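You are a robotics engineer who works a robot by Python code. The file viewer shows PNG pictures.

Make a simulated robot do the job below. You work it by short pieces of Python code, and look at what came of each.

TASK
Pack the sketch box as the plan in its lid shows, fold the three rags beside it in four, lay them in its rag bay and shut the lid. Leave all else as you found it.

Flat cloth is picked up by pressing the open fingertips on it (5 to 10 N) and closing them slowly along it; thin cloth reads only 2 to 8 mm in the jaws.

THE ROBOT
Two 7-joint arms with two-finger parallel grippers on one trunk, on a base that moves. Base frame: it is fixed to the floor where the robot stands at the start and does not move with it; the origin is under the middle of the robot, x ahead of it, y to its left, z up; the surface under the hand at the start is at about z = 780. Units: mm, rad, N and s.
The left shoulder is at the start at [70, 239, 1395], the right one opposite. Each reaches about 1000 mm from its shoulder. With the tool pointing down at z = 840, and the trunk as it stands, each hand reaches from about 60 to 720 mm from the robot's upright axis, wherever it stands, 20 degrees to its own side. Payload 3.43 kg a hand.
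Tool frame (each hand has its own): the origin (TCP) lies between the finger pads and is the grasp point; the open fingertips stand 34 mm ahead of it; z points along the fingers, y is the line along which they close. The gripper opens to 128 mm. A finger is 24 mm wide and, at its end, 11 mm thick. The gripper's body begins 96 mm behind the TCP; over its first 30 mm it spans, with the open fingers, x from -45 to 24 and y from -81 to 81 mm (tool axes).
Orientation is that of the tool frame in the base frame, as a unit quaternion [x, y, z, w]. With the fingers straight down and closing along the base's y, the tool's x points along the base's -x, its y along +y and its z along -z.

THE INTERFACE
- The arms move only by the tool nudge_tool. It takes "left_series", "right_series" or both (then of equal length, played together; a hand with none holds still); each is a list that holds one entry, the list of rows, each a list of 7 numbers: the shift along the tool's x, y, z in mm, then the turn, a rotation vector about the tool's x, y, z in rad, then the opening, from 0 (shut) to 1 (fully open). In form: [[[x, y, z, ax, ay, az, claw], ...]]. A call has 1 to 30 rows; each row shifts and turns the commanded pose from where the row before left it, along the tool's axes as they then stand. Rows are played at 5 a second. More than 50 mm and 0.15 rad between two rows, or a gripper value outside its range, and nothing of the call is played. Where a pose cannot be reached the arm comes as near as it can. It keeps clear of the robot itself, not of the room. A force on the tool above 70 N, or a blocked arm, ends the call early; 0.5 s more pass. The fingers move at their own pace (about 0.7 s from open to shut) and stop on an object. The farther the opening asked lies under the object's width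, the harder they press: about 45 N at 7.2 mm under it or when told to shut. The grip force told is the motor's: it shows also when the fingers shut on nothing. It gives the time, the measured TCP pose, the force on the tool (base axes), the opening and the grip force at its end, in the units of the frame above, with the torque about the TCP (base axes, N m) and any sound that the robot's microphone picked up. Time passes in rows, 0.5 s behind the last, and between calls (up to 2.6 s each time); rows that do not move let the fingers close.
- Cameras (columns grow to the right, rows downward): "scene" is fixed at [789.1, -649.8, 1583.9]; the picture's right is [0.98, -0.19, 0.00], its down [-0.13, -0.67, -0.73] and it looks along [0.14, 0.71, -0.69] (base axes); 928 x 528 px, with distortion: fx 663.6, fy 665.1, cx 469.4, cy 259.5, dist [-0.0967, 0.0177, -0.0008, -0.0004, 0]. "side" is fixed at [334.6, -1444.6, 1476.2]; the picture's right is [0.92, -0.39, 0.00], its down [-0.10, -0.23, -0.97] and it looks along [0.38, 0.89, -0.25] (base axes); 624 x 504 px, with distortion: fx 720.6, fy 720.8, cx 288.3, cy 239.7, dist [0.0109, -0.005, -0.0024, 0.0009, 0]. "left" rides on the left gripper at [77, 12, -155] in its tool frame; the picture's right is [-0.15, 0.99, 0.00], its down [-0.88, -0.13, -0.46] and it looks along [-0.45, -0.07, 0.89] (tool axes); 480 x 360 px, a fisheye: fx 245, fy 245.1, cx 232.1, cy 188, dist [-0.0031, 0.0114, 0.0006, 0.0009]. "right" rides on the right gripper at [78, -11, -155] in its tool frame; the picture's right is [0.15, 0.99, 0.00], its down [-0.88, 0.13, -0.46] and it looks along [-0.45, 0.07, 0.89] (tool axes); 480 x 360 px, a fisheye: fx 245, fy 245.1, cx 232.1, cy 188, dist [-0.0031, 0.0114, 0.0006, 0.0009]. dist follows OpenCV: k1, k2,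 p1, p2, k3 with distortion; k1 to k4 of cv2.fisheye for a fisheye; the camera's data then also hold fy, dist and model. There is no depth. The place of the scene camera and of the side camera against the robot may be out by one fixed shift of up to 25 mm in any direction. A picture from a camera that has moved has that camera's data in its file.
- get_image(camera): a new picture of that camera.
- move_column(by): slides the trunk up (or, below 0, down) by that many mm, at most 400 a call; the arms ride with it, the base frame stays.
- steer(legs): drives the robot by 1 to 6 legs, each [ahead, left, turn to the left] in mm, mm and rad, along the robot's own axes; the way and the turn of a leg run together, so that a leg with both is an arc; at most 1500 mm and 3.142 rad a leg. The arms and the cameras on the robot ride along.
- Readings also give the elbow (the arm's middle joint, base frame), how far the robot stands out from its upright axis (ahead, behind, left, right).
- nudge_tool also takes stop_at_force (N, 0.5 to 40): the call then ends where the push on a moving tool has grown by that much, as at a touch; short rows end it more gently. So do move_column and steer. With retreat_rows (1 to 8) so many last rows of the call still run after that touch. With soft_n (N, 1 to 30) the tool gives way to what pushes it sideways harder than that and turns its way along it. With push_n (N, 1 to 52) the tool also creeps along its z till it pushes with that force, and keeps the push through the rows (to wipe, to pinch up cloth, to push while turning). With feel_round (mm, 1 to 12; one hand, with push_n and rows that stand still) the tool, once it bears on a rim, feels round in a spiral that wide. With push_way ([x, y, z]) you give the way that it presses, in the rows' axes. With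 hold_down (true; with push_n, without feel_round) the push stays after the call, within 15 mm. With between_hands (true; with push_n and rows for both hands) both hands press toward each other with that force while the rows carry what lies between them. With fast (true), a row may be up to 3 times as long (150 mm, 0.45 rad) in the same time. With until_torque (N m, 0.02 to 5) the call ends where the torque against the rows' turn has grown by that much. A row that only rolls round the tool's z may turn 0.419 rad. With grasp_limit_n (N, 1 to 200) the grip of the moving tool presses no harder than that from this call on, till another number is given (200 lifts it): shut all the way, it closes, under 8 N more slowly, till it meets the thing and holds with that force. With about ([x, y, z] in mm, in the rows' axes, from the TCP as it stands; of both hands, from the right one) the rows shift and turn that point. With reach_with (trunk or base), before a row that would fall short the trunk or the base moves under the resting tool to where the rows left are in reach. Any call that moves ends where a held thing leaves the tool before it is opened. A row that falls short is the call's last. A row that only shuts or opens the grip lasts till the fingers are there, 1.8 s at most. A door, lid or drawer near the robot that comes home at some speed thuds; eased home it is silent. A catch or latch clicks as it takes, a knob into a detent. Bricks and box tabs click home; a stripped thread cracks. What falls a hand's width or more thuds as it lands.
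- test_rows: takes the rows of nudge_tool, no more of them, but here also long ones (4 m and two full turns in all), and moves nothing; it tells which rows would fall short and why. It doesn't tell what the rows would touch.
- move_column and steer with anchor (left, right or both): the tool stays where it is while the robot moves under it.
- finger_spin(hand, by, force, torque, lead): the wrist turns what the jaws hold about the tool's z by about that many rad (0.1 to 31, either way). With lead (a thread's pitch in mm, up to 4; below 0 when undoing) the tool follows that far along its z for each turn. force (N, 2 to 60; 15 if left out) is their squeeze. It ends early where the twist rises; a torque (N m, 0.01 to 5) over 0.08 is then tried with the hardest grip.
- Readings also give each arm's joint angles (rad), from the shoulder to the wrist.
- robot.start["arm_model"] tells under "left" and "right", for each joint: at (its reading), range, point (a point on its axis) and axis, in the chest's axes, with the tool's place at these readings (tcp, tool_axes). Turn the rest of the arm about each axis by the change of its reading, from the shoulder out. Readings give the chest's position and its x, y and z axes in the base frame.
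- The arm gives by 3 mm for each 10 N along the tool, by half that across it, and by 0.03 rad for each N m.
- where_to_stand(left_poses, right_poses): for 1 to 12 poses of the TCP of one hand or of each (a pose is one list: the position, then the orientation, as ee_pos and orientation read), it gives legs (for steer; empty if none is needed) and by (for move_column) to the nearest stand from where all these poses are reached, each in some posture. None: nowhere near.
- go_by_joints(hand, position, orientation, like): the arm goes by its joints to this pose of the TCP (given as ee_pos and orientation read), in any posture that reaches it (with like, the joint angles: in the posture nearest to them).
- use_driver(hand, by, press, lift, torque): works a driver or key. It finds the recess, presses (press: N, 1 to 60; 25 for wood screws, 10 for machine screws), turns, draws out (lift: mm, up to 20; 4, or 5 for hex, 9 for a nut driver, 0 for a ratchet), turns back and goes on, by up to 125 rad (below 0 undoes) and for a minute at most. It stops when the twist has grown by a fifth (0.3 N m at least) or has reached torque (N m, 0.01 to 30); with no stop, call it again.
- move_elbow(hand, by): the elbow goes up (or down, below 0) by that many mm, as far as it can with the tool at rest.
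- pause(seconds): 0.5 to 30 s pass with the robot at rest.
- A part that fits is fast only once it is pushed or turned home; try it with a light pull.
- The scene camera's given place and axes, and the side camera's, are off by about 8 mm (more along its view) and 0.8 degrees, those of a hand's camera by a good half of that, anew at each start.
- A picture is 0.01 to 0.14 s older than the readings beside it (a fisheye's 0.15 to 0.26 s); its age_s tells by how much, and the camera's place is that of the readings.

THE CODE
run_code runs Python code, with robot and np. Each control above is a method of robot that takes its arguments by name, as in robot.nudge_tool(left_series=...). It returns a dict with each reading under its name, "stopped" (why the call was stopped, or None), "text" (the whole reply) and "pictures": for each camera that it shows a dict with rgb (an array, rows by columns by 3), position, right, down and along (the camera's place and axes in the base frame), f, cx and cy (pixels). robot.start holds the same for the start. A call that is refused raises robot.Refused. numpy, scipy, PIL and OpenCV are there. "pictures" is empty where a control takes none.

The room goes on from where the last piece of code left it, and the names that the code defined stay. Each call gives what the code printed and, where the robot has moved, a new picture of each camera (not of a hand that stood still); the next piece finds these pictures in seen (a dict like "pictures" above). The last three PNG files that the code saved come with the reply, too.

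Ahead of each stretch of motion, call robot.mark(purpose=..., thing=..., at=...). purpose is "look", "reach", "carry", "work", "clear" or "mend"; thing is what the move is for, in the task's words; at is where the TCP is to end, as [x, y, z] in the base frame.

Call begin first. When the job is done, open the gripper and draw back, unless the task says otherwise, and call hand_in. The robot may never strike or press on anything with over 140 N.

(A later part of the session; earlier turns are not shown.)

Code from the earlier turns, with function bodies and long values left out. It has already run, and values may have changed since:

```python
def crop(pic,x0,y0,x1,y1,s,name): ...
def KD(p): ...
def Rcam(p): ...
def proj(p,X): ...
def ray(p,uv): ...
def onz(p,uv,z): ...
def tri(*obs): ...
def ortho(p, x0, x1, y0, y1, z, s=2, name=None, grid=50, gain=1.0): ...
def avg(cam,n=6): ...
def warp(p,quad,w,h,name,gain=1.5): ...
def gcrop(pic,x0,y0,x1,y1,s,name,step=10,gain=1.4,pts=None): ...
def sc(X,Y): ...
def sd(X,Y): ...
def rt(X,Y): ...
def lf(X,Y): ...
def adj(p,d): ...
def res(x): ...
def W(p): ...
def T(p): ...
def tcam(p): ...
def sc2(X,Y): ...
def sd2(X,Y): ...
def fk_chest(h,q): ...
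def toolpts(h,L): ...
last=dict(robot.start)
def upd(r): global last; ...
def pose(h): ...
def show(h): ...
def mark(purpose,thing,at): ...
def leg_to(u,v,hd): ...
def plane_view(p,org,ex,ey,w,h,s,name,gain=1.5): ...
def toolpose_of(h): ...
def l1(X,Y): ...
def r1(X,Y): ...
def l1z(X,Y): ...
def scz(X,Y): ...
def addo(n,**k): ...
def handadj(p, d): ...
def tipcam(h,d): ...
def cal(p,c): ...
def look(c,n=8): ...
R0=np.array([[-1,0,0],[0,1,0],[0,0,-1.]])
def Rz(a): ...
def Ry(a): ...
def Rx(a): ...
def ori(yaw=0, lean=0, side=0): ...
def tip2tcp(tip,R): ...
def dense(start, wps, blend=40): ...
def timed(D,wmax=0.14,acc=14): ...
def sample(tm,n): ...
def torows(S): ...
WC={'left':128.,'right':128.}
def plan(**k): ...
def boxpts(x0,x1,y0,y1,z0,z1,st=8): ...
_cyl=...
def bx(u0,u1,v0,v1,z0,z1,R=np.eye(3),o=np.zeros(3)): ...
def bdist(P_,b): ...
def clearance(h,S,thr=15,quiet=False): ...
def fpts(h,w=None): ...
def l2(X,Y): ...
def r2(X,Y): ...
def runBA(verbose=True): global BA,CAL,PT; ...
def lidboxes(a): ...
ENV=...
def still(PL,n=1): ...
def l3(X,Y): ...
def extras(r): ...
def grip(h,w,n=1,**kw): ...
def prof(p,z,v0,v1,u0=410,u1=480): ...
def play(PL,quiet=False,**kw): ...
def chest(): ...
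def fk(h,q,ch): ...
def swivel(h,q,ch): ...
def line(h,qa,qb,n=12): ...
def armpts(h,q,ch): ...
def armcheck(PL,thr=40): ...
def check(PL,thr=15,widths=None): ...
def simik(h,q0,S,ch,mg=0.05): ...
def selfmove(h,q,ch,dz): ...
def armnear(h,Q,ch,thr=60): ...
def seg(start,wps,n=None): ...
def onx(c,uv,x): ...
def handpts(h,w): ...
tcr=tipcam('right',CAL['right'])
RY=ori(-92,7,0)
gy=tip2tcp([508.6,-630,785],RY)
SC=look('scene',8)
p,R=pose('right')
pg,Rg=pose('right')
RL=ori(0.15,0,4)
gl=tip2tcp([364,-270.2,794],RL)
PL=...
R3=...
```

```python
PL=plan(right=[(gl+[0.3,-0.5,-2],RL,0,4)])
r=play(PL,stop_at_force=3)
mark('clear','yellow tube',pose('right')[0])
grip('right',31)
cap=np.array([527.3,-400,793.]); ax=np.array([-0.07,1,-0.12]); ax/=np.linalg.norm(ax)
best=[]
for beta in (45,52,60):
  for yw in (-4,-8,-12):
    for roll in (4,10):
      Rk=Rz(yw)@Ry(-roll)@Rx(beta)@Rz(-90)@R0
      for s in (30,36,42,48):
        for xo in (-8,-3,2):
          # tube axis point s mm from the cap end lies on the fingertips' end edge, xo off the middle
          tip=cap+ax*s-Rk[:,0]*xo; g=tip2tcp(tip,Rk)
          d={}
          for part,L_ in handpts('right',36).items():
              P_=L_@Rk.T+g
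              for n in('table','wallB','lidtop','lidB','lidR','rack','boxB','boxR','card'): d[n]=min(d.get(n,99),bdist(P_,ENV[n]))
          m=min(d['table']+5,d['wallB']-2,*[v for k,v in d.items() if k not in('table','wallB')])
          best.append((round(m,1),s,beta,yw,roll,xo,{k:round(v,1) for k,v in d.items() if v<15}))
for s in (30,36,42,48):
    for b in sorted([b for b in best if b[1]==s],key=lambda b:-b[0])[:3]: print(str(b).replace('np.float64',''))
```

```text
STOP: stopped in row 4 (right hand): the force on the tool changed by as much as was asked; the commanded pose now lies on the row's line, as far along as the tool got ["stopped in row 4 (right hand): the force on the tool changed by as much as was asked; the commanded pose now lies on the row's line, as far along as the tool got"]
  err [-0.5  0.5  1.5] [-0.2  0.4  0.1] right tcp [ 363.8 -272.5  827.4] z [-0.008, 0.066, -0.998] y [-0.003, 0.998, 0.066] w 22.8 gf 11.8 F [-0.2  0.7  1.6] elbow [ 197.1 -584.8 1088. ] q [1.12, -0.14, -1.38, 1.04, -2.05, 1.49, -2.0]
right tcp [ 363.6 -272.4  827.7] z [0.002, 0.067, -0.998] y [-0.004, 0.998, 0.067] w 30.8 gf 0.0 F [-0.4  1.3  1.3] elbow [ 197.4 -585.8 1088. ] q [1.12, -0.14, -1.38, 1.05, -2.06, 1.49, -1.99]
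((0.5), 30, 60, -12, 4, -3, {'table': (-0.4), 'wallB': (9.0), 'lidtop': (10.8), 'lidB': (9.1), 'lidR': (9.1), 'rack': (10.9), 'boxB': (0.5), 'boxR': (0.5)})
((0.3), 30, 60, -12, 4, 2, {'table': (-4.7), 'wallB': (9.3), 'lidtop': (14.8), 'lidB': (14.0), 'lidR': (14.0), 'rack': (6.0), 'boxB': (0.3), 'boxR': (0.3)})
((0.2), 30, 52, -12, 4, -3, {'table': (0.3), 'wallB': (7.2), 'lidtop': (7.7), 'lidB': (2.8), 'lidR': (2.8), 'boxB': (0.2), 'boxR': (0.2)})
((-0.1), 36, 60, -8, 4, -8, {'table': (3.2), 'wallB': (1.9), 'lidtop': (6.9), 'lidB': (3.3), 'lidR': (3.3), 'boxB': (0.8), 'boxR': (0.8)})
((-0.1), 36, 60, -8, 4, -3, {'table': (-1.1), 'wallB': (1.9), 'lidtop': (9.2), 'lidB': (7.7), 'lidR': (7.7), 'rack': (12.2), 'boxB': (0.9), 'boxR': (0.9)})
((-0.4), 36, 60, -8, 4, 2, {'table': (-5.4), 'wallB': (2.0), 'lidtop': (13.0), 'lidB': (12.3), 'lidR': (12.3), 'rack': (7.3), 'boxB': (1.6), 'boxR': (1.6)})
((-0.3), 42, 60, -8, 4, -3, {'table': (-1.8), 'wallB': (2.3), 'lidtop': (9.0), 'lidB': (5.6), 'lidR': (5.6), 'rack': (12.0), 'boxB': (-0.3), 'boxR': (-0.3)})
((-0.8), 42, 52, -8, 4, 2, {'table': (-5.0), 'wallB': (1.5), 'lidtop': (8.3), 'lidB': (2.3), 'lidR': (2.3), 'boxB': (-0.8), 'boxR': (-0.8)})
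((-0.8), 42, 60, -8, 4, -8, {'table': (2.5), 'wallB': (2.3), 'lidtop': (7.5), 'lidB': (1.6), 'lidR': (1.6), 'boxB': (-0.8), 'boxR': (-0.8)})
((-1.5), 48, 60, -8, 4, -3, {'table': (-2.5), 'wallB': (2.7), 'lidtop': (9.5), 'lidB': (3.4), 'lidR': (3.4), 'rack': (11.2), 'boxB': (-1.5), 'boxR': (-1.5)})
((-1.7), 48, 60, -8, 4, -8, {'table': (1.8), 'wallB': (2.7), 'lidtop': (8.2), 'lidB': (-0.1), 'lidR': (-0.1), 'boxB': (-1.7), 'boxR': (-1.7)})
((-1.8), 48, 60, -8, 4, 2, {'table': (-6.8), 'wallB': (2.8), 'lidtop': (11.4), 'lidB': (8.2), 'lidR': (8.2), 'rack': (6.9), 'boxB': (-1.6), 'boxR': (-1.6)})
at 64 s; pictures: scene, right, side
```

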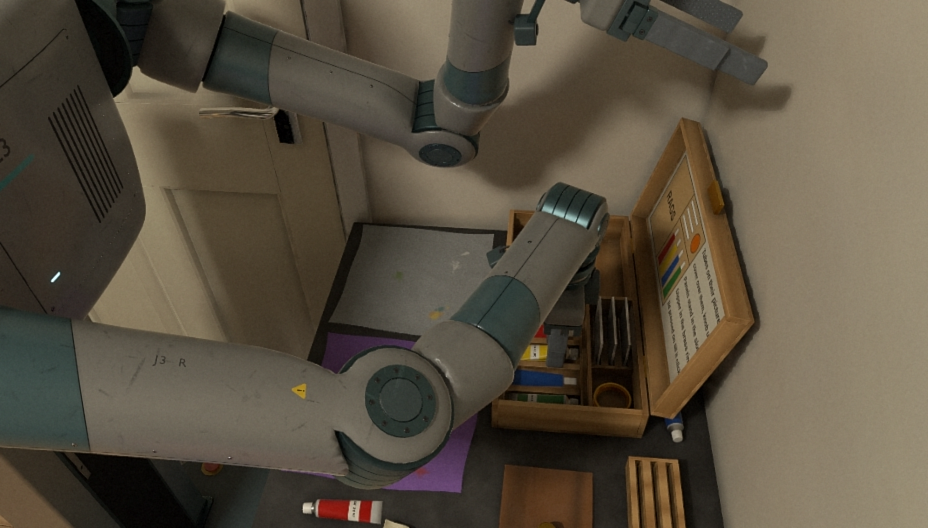

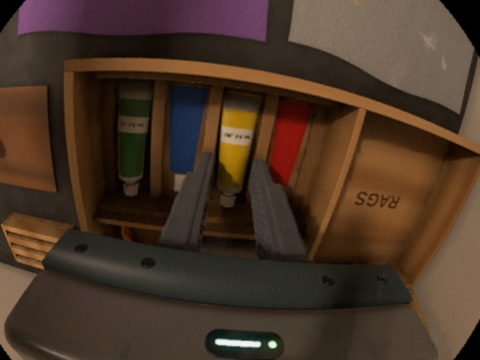

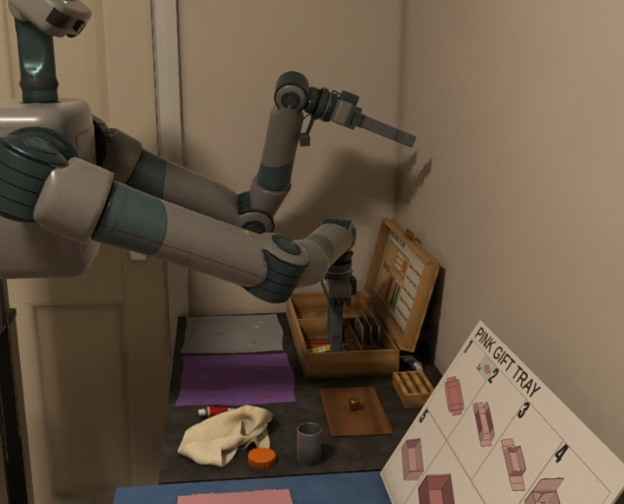

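```python
best=[]
for beta in (30,36,42,48):
  for yw in (0,-4,-8):
    for roll in (10,14,18):
      Rk=Rz(yw)@Ry(-roll)@Rx(beta)@Rz(-90)@R0
      for xo in (-4,-1,2):
          tip=cap+ax*13-Rk[:,0]*xo; g=tip2tcp(tip,Rk); d={}
          for part,L_ in handpts('right',26).items():
              P_=L_@Rk.T+g
              for n in('table','wallB','lidtop','lidB','lidR','lidF','rack','boxB','card'): d[n]=min(d.get(n,99),bdist(P_,ENV[n]))
          m=min(d['table']+9,d['wallB'],*[v for k,v in d.items() if k not in('table','wallB')])
          best.append((round(m,1),beta,yw,roll,xo,{k:round(v,1) for k,v in d.items() if v<15}))
for b in sorted(best,key=lambda b:-b[0])[:8]: print(str(b).replace('np.float64',''))
for b in sorted([b for b in best if b[2]==0],key=lambda b:-b[0])[:3]: print(str(b).replace('np.float64',''))
```

```text
((8.9), 48, -8, 14, -4, {'table': (-0.1), 'wallB': (14.8), 'lidtop': (10.1), 'lidB': (10.0), 'lidR': (10.0), 'rack': (11.5), 'boxB': (9.2)})
((8.6), 48, -8, 10, -4, {'table': (1.4), 'wallB': (9.0), 'lidtop': (8.6), 'lidB': (8.6), 'lidR': (8.6), 'rack': (13.3), 'boxB': (10.5)})
((8.2), 48, -8, 10, -1, {'table': (-0.8), 'wallB': (8.9), 'lidtop': (11.5), 'lidB': (11.5), 'lidR': (11.5), 'rack': (10.3), 'boxB': (12.3)})
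((8.0), 42, -8, 10, -1, {'table': (0.0), 'wallB': (9.7), 'lidtop': (8.0), 'lidB': (8.0), 'lidR': (8.0), 'boxB': (8.9)})
((7.9), 42, 0, 18, -4, {'table': (-1.1), 'wallB': (8.6), 'lidtop': (10.1), 'lidB': (9.6), 'lidR': (9.6), 'rack': (11.3), 'boxB': (10.4)})
((7.5), 42, -4, 14, -1, {'table': (-1.5), 'wallB': (8.6), 'lidtop': (10.1), 'lidB': (10.1), 'lidR': (10.1), 'rack': (12.2), 'boxB': (10.4)})
((7.4), 42, -8, 14, -1, {'table': (-1.5), 'lidtop': (9.3), 'lidB': (9.0), 'lidR': (9.0), 'rack': (14.4), 'boxB': (7.4)})
((7.4), 48, -4, 18, -4, {'table': (-1.6), 'wallB': (12.9), 'lidtop': (12.4), 'lidB': (12.3), 'lidR': (12.3), 'rack': (7.8), 'boxB': (11.2)})
((7.9), 42, 0, 18, -4, {'table': (-1.1), 'wallB': (8.6), 'lidtop': (10.1), 'lidB': (9.6), 'lidR': (9.6), 'rack': (11.3), 'boxB': (10.4)})
((6.9), 36, 0, 18, -1, {'table': (-2.1), 'wallB': (11.2), 'lidtop': (9.2), 'lidB': (8.7), 'lidR': (8.7), 'rack': (13.9), 'boxB': (8.3)})
((6.4), 30, 0, 18, 2, {'table': (-2.6), 'wallB': (13.7), 'lidtop': (8.6), 'lidB': (7.3), 'lidR': (7.3), 'boxB': (6.6)})
at 64 s; pictures: none, as the robot has not moved
```

```python
RB=Rz(-3)@Ry(-14)@Rx(44)@Rz(-90)@R0
gb=tip2tcp(cap+ax*12.5+RB[:,0]*5.5,RB)
p,R=pose('right')
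PL=plan(right=[(p+[0,-4,65],R,31,14,20),(np.array([400,-440,925.]),Rz(-3)@Ry(-8)@Rx(22)@Rz(-55)@R0,28,40,60),(gb-RB[:,2]*75+[-12,0,8],RB,27,25,25),(gb-RB[:,2]*25,RB,27,12)])
Q=check(PL)
clearance('right',[(gb-RB[:,2]*d,RB,27) for d in(25,10,0)])
```

```text
right 21 rows; near: {('fing', 'table'): (12.0, 0.0), ('fing', 'floor'): (6.5, 0.0), ('fing', 'boxB'): (9.3, 19.5), ('fing', 'boxR'): (9.3, 19.5), ('fing', 'lidB'): (7.1, 19.5), ('fing', 'lidR'): (7.1, 19.5), ('fing', 'lidtop'): (7.9, 20.0), ('body', 'wallB'): (11.8, 21.0), ('fing', 'rack'): (14.7, 21.0)}
  right arm near {} limit margins [1.79, 0.26, 1.18, 0.95, 0.8, 0.42, 1.01] end q [0.87, 0.19, -0.78, 1.03, -1.87, 1.07, -1.24] elbow [ 155.8 -734.7 1009. ]
  between arms (72, 4)
every row is in reach
right 2 rows; near: {('fing', 'boxB'): (9.5, 2.0), ('fing', 'boxR'): (9.5, 2.0), ('fing', 'rack'): (13.9, 1.0), ('fing', 'lidtop'): (7.8, 1.5), ('fing', 'lidB'): (7.6, 1.0), ('fing', 'lidR'): (7.6, 1.0), ('body', 'wallB'): (6.6, 2.0), ('fing', 'table'): (1.2, 2.0)}
at 64 s; pictures: scene, side
```

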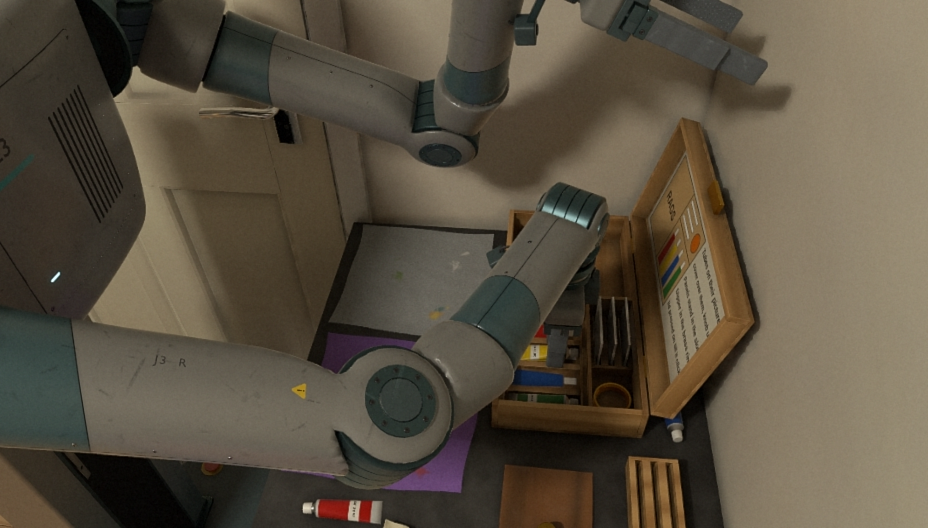

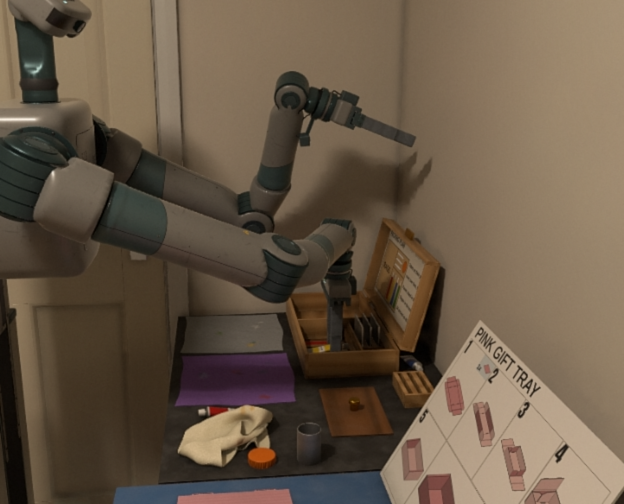

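```python
PL=plan(right=[(p+[0,-4,65],R,31,14,20),(np.array([400,-450,925.]),Rz(-3)@Ry(-8)@Rx(24)@Rz(-58)@R0,28,40,60),(gb-RB[:,2]*85+[-8,-4,4],RB,27,22,20),(gb-RB[:,2]*25,RB,27,9)])
clearance('right',PL['right'])
mark('reach','blue tube',gb)
r=play(still(PL,1))
R3=look('right',10); SD=look('side',10)
gcrop(R3,150,70,320,230,7,'a.png',20,3.5,pts=proj(R3,[cap,cap+ax*12,cap+ax*19,cap+ax*96]))
ortho(R3,470,580,-430,-290,792,7,'b.png',10,4)
```

```text
right 24 rows; near: {('fing', 'table'): (12.0, 0.0), ('fing', 'floor'): (6.5, 0.0), ('fing', 'rack'): (14.7, 24.0), ('fing', 'boxB'): (10.6, 22.5), ('fing', 'boxR'): (10.6, 22.5), ('fing', 'lidB'): (7.7, 23.5), ('fing', 'lidR'): (7.7, 23.5), ('fing', 'lidtop'): (8.1, 24.0), ('body', 'wallB'): (11.8, 24.0)}
  err [ 0.5 -0.5 -1.3] [0.  0.2 0.2] right tcp [ 513.9 -424.5  835.1] z [0.205, 0.686, -0.699] y [0.97, -0.047, 0.238] w 27.7 gf 0.0 F [-0.1 -1.7  0.2] elbow [ 158.8 -736.7 1011. ] q [0.88, 0.2, -0.8, 1.02, -1.85, 1.07, -1.24]
at 70 s; pictures: scene, right, side, a.png, b.png
```

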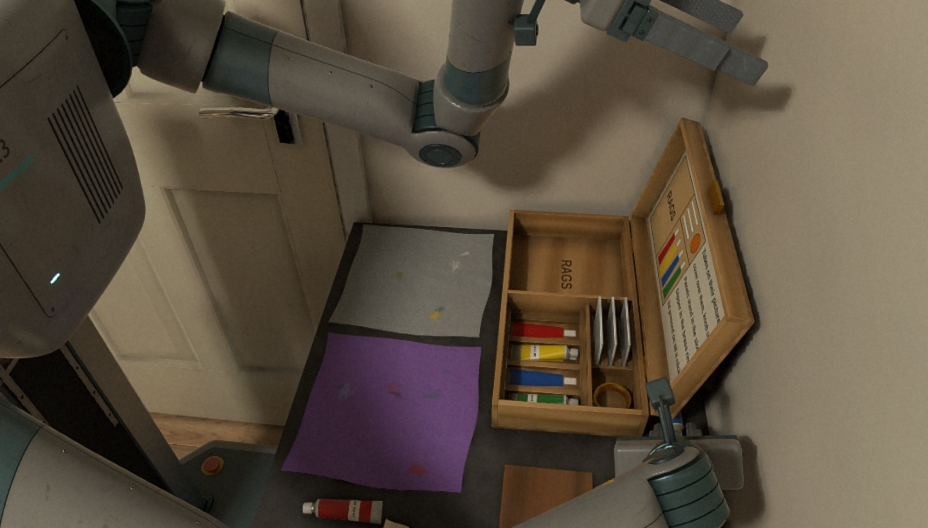

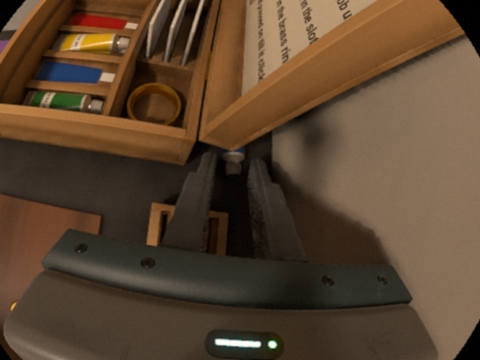

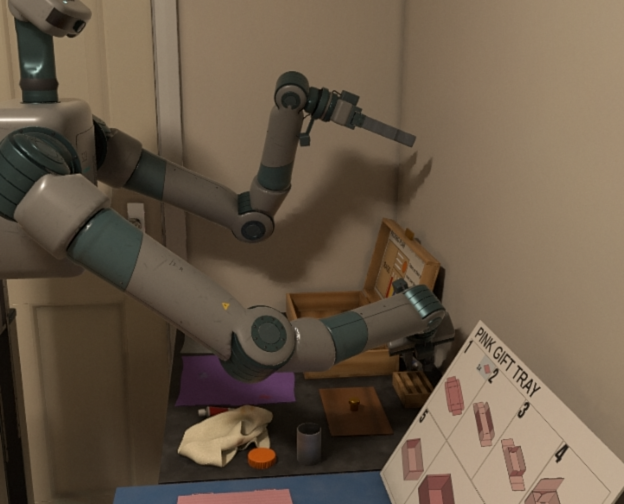

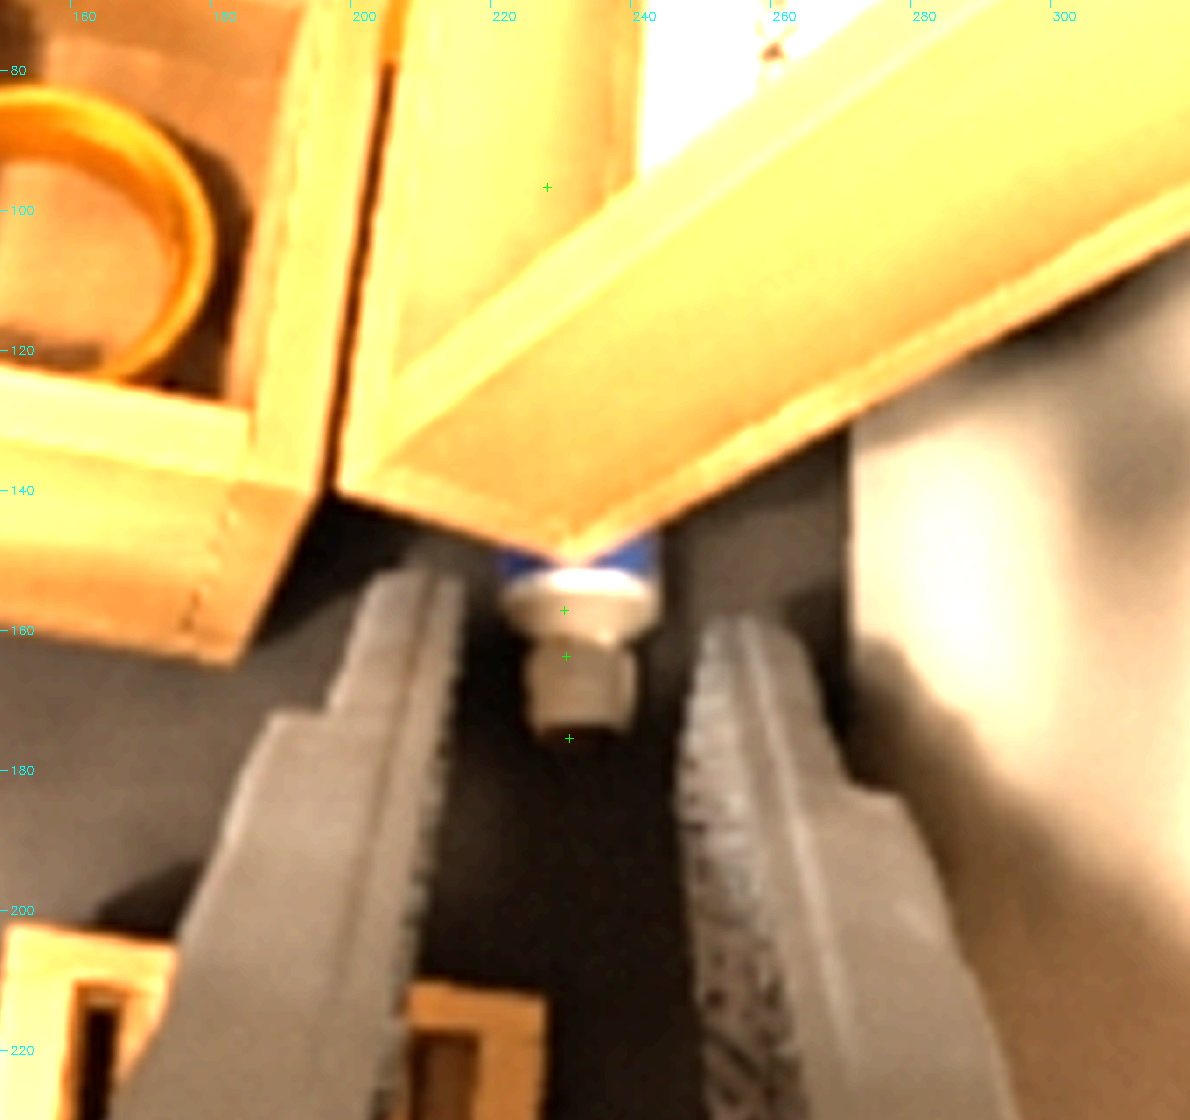

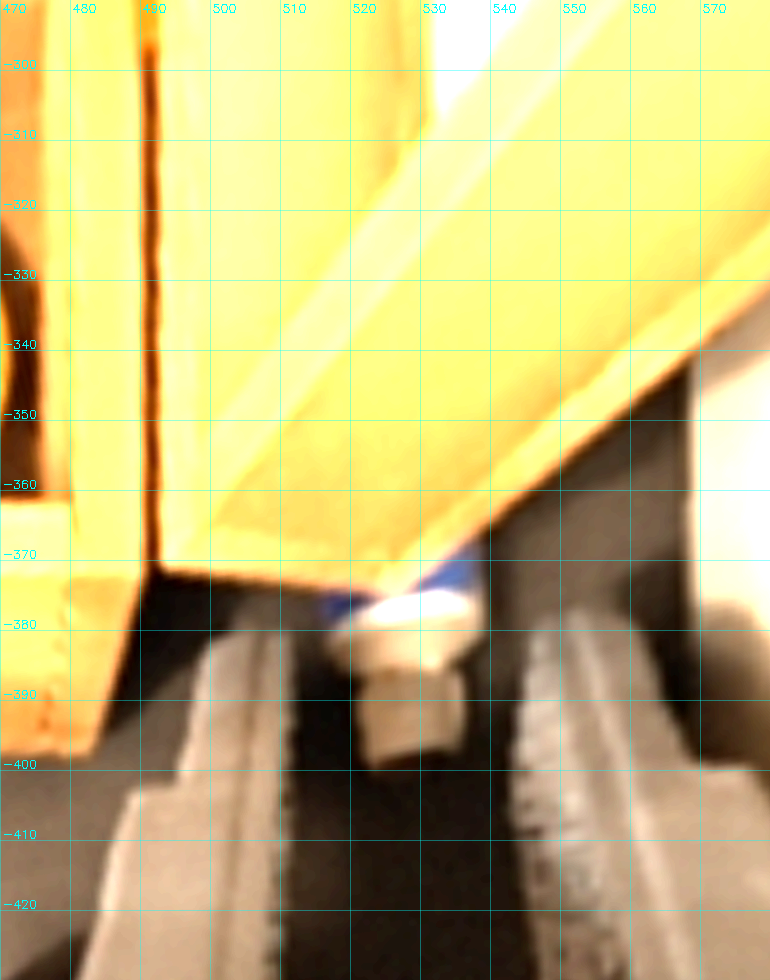

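```python
gb2=gb+[1,0,0.3]
PL=plan(right=[(gb2,RB,26,5)])
r=play(PL,stop_at_force=4)
if not r['stopped']:
    grip('right',0,grasp_limit_n=22)
    R3=look('right',8); gcrop(R3,150,70,320,230,7,'a.png',20,2.5)
    pg,Rg=pose('right')
    sd_=np.array([276,pg[1]-115,pg[2]+0.5])
    PL=plan(right=[(pg+[0,-30,31],RB,0,12,8),(pg+[-2,-108,35],RB,0,20,12),(pg+[-35,-116,65],RB,0,25,25),(sd_+[8,0,55],RB,0,35,25),(sd_,RB,0,9)])
    Q=check(PL,widths=14)
```

```text
err [0.  1.2 0.4] [0.1 0.1 0. ] right tcp [ 519.6 -405.7  819.7] z [0.209, 0.686, -0.697] y [0.969, -0.051, 0.24] w 24.9 gf 0.2 F [-0.4 -1.7  0.8] elbow [ 162.5 -714.6 1012. ] q [0.88, 0.14, -0.8, 0.93, -1.86, 1.03, -1.28]
right tcp [ 519.5 -406.   819.5] z [0.206, 0.686, -0.698] y [0.97, -0.05, 0.238] w 11.2 gf 20.5 F [-0.7 -1.7  1.9] elbow [ 162.5 -714.6 1012. ] q [0.88, 0.14, -0.8, 0.93, -1.85, 1.03, -1.28]
right 20 rows; near: {('fing', 'table'): (3.4, 0.0), ('fing', 'boxB'): (13.6, 0.0), ('fing', 'boxR'): (13.6, 0.0), ('fing', 'lidtop'): (4.3, 0.0), ('fing', 'lidB'): (4.3, 0.0), ('fing', 'lidR'): (4.3, 0.0), ('body', 'wallB'): (5.3, 0.0), ('fing', 'rack'): (8.2, 4.5)}
  right arm near {} limit margins [1.57, 0.55, 1.76, 0.52, 0.84, 0.84, 1.71] end q [0.42, 0.66, -0.77, 1.95, -2.03, 1.02, -0.84] elbow [ -17.5 -919.4  952.1]
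  between arms (276, 3)
every row is in reach
at 73 s; pictures: scene, right, side, a.png
```

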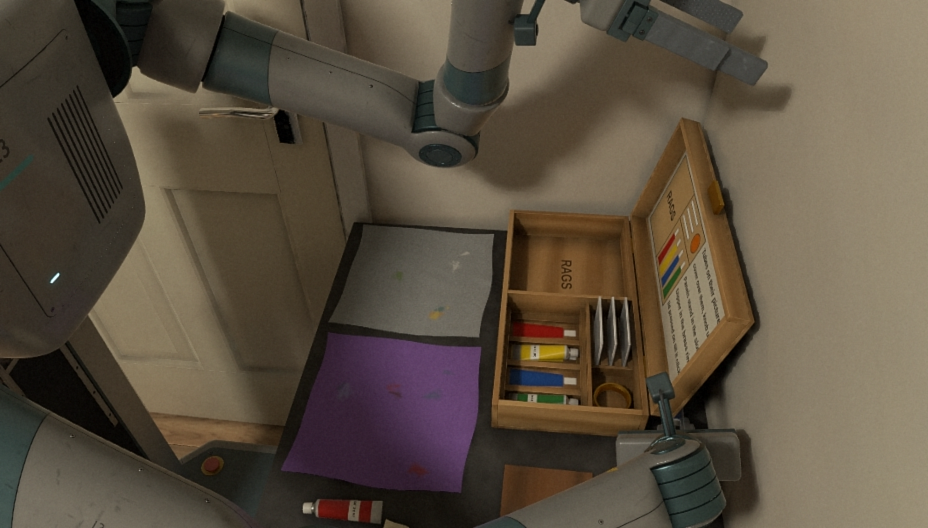

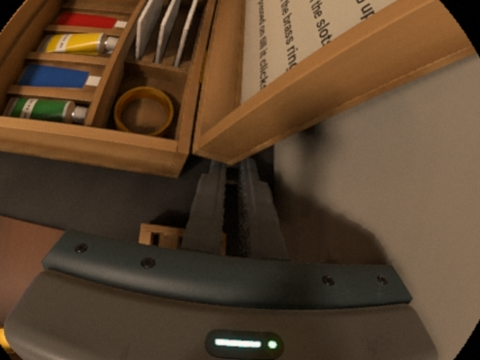

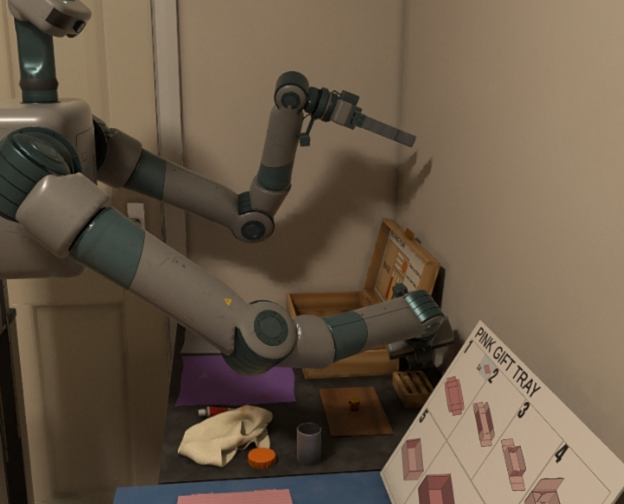

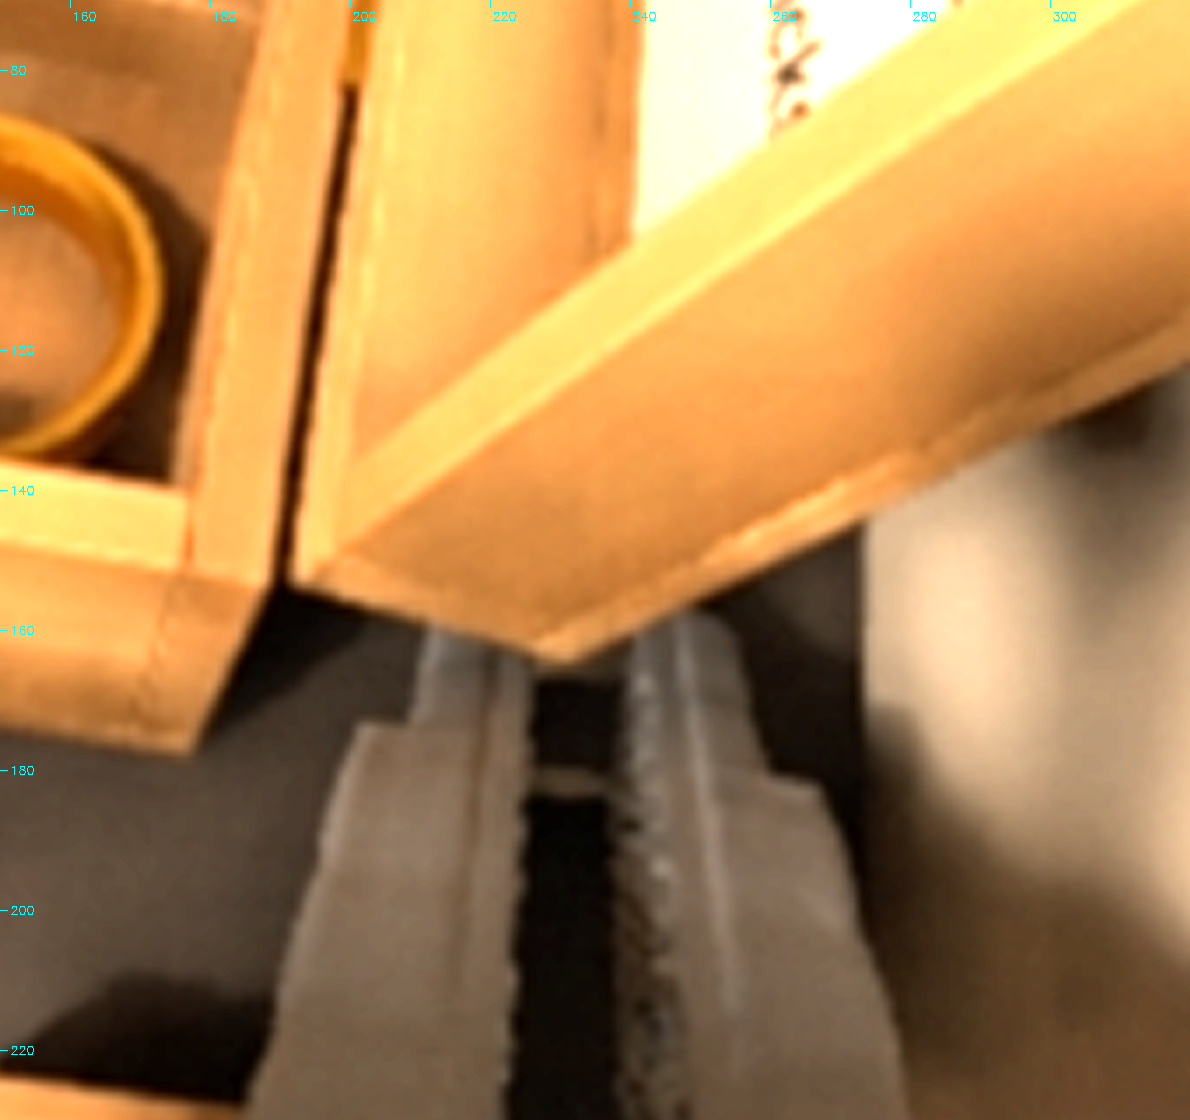

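```python
mark('carry','blue tube',sd_)
PL=plan(right=[(pg+[0,-29,30],RB,0,10,8),(pg+[-3,-110,35],RB,0,18)])
r=play(PL)
```

```text
err [-0.1 -1.3 -0.6] [ 0.1 -0.2  0.1] right tcp [ 516.4 -517.2  853.9] z [0.212, 0.686, -0.696] y [0.968, -0.05, 0.245] w 11.2 gf 20.1 F [-0.6 -0.6 -0.2] elbow [ 145.5 -799.3 1016. ] q [0.86, 0.34, -0.74, 1.1, -1.77, 1.14, -1.31]
at 75 s; pictures: scene, right, side
```

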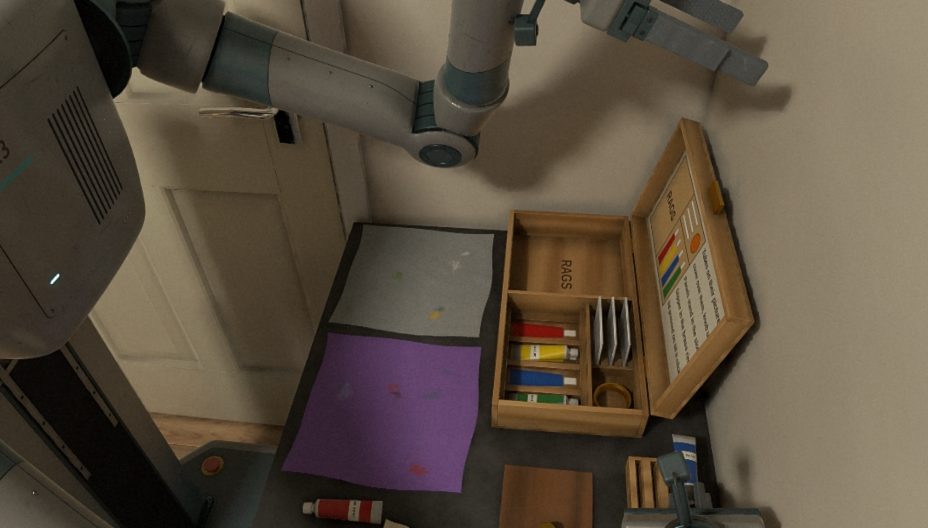

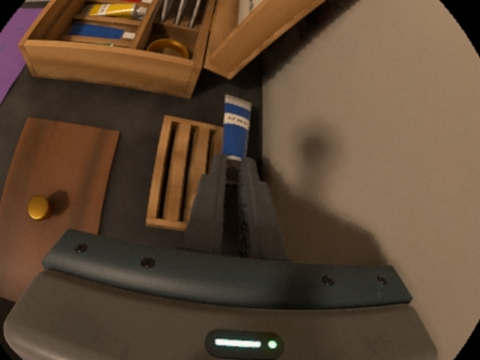

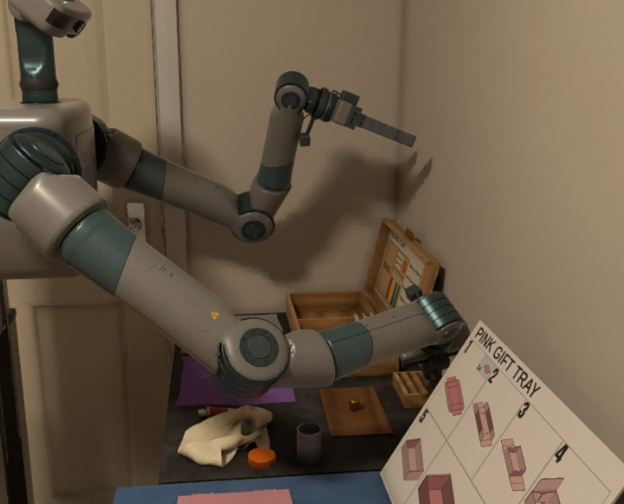

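```python
R3=look('right',6); SC=look('scene',6)
tail,e=tri((R3,(238,98.5)),(SC,(684,436.5))); print(tail,e)
p,R=pose('right'); sd_=np.array([268,-524,pg[2]+0.3])
PL=plan(right=[(p+[-30,-5,28],RB,0,22,20),(sd_+[15,0,55],RB,0,35,30),(sd_+[0,0,14],RB,0,12,6),(sd_,RB,0,6)])
Q=check(PL,widths=12)
if tail[2]>808:
    r=play(still(PL,1))
    R3=look('right',8); ortho(R3,220,340,-540,-390,787,6,'a.png',10,2)
```

```text
[ 526.8 -416.8  826. ] [array([-0.3, -0.1]), array([0.2, 0.1])]
right 14 rows; near: {('fing', 'rack'): (11.0, 0.0), ('body', 'wallB'): (8.9, 0.0), ('fing', 'table'): (3.9, 14.0)}
  right arm near {'card': (38, 0)} limit margins [1.55, 0.74, 1.81, 0.5, 0.83, 0.84, 1.7] end q [0.4, 0.66, -0.76, 1.97, -2.03, 1.02, -0.83] elbow [ -24.4 -922.7  949.8]
  between arms (329, 2)
every row is in reach
  err [-0.4  1.1  0.5] [-0.1  0.2 -0.2] right tcp [ 267.6 -522.9  820.3] z [0.21, 0.683, -0.7] y [0.97, -0.053, 0.239] w 11.2 gf 20.3 F [-0.2 -1.   0.7] elbow [ -25.1 -918.4  946. ] q [0.39, 0.65, -0.74, 1.96, -2.04, 1.04, -0.84]
at 79 s; pictures: scene, right, side, a.png
```

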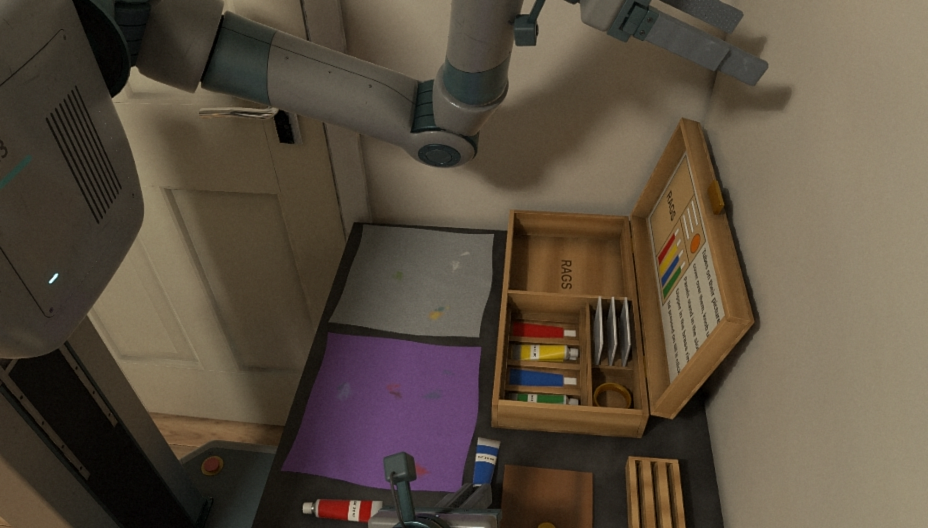

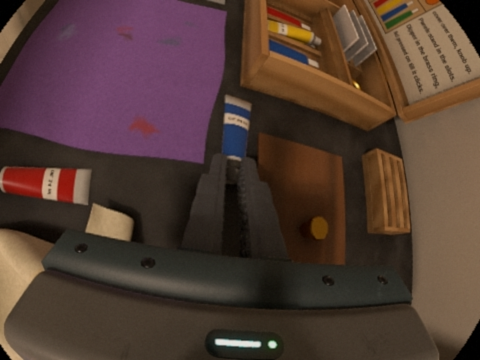

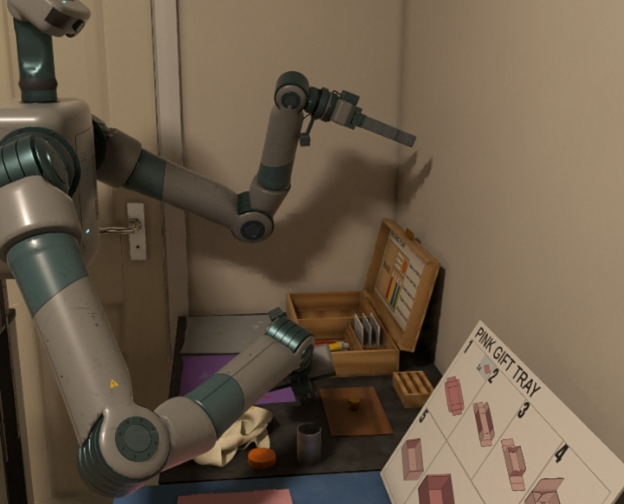

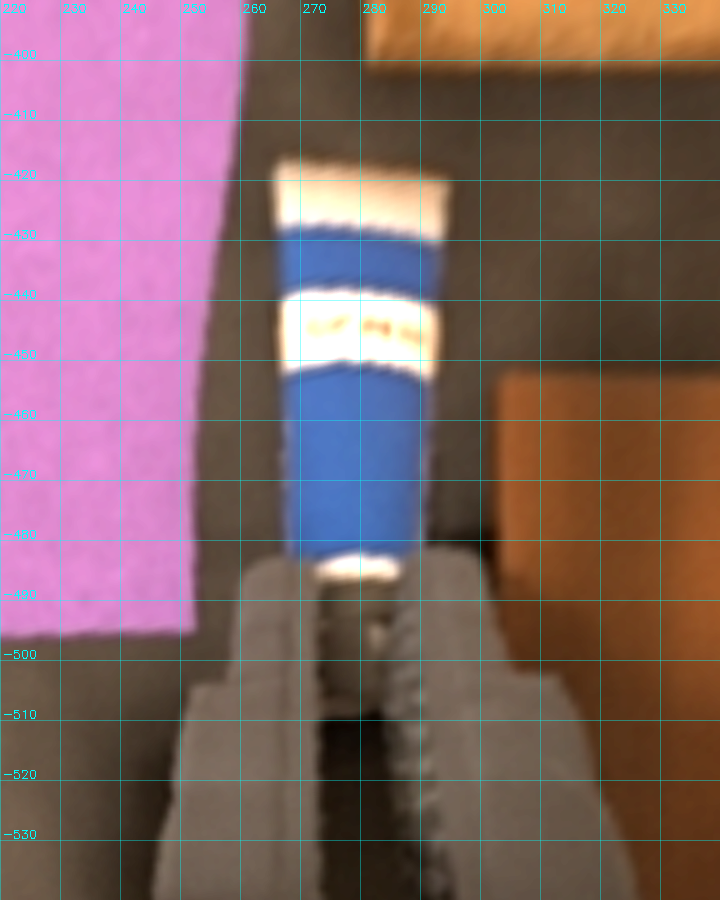

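```python
mark('reach','blue tube',[279,-478,818])
grip('right',22)
p,R=pose('right'); tip=p+34*R[:,2]
RU=ori(-91,0,0)
PL=plan(right=[(tip2tcp(tip+[0,0,10],RB),RB,36,8,5),(tip2tcp([279,-480,803],RU),RU,40,20)])
Q=check(PL)
r=play(still(PL,1))
R3=look('right',8); ortho(R3,220,340,-540,-390,787,6,'a.png',10,2)
```

```text
right tcp [ 268.2 -521.8  820.3] z [0.207, 0.683, -0.701] y [0.97, -0.05, 0.237] w 22.2 gf 0.0 F [-0.6 -0.7  0.3] elbow [ -24.1 -918.1  946. ] q [0.39, 0.65, -0.74, 1.96, -2.04, 1.04, -0.84]
right 8 rows; near: {('fing', 'table'): (3.2, 0.0)}
  right arm near {} limit margins [1.54, 0.69, 1.5, 0.51, 0.59, 0.12, 2.17] end q [0.81, 0.29, -1.06, 1.79, -2.27, 1.89, -0.36] elbow [ 129.5 -773.1  988.3]
  between arms (212, 8)
every row is in reach
  err [-1.2  0.2 -0.3] [-0.1 -0.5 -0.3] right tcp [ 277.8 -479.8  836.7] z [0.009, -0.002, -1.0] y [1.0, -0.023, 0.009] w 39.1 gf 0.0 F [0.3 0.6 0.2] elbow [ 143.1 -784.3 1006. ] q [0.87, 0.32, -1.15, 1.8, -2.22, 1.83, -0.3]
at 82 s; pictures: scene, right, side, a.png
```

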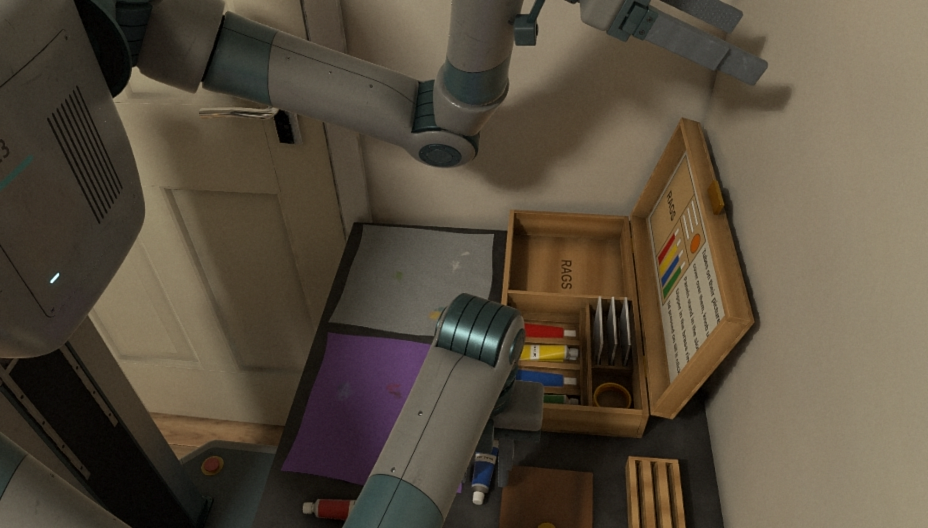

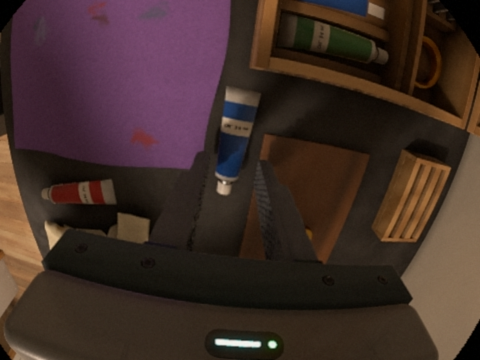

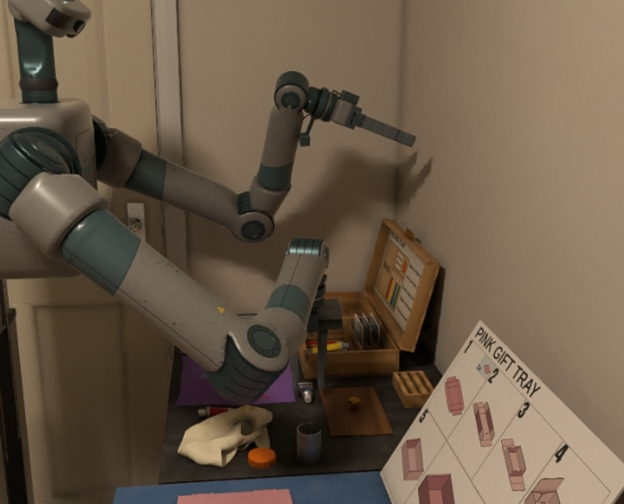

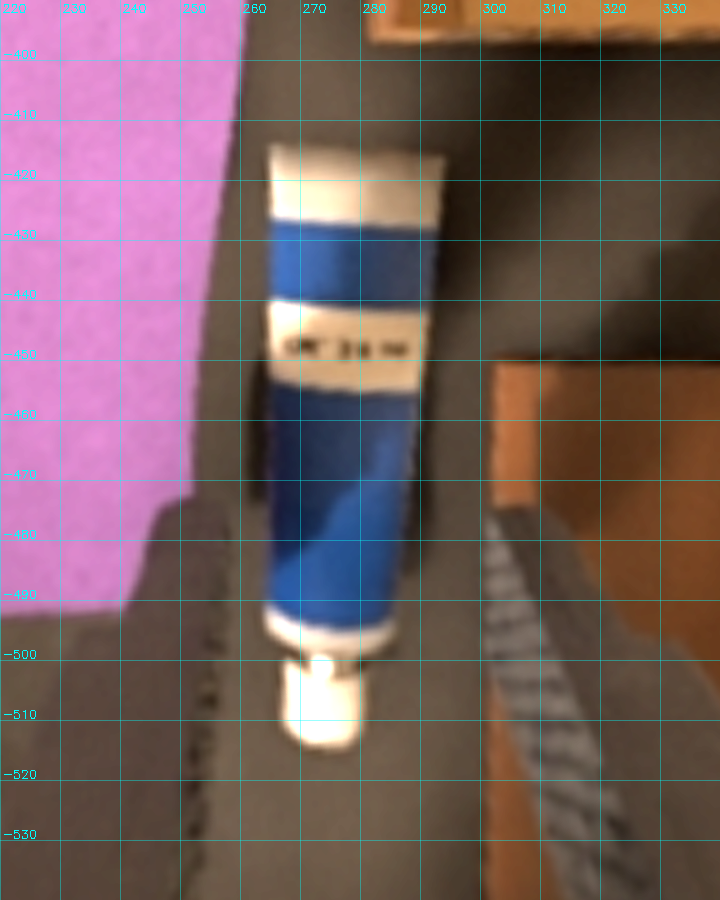

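```python
RU=ori(-93.5,0,0); g=tip2tcp([275.8,-475.4,784.5],RU)
r=play(plan(right=[(g+[0,0,13],RU,34,8,4),(g,RU,34,7)]))
grip('right',0,grasp_limit_n=14)
pg,Rg=pose('right'); print('tail dist',(np.array([279.5,-415.5,0])-pg)@Rg[:,0])
RL=ori(0.15,0,0); gl=tip2tcp([361,-313.9,792.5],RL)
PL=plan(right=[(pg+[0,0,85],ori(-80),0,25,40),(gl+[-3,-15,78],RL,0,40,20),(gl+[0,0,42],RL,0,14,10),(gl+[0,0,12],RL,0,12)])
Q=check(PL,widths=25)
if last['right_gripper_width']>18:
    mark('carry','blue tube',gl)
    r=play(still(PL,1))
    R3=look('right',8)
    ortho(R3,280,430,-370,-260,790,8,'b.png',10,2)
```

```text
err [1.1 0.3 0.6] [0.2 0.  0.1] right tcp [ 276.9 -475.1  819.1] z [-0.0, 0.003, -1.0] y [0.998, -0.059, -0.0] w 34.2 gf 0.1 F [-0.2 -0.1  0.3] elbow [ 149.6 -788.6 1017. ] q [0.9, 0.34, -1.24, 1.77, -2.18, 1.74, -0.24]
right tcp [ 276.5 -474.9  819. ] z [-0.003, 0.002, -1.0] y [0.998, -0.059, -0.003] w 23.2 gf 11.8 F [ 0.1 -0.2  0. ] elbow [ 149.6 -788.6 1017. ] q [0.9, 0.34, -1.24, 1.77, -2.18, 1.74, -0.24]
tail dist 57.60245178611483
right 19 rows; near: {('fing', 'table'): (4.9, 0.0)}
  right arm near {} limit margins [1.73, 0.34, 1.1, 0.68, 0.69, 0.18, 1.07] end q [1.17, -0.06, -1.46, 1.16, -1.99, 1.53, -1.93] elbow [ 209.8 -617.5 1104.2]
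  between arms (76, 14)
every row is in reach
  err [ 0.9 -0.6  0.2] [-0.1 -0.  -0.2] right tcp [ 361.9 -314.5  838.7] z [0.0, -0.002, -1.0] y [0.0, 1.0, -0.002] w 23.2 gf 11.6 F [0.3 0.7 0.6] elbow [ 218.4 -620.2 1122. ] q [1.23, -0.05, -1.55, 1.17, -1.91, 1.47, -1.9]
at 89 s; pictures: scene, right, side, b.png
```

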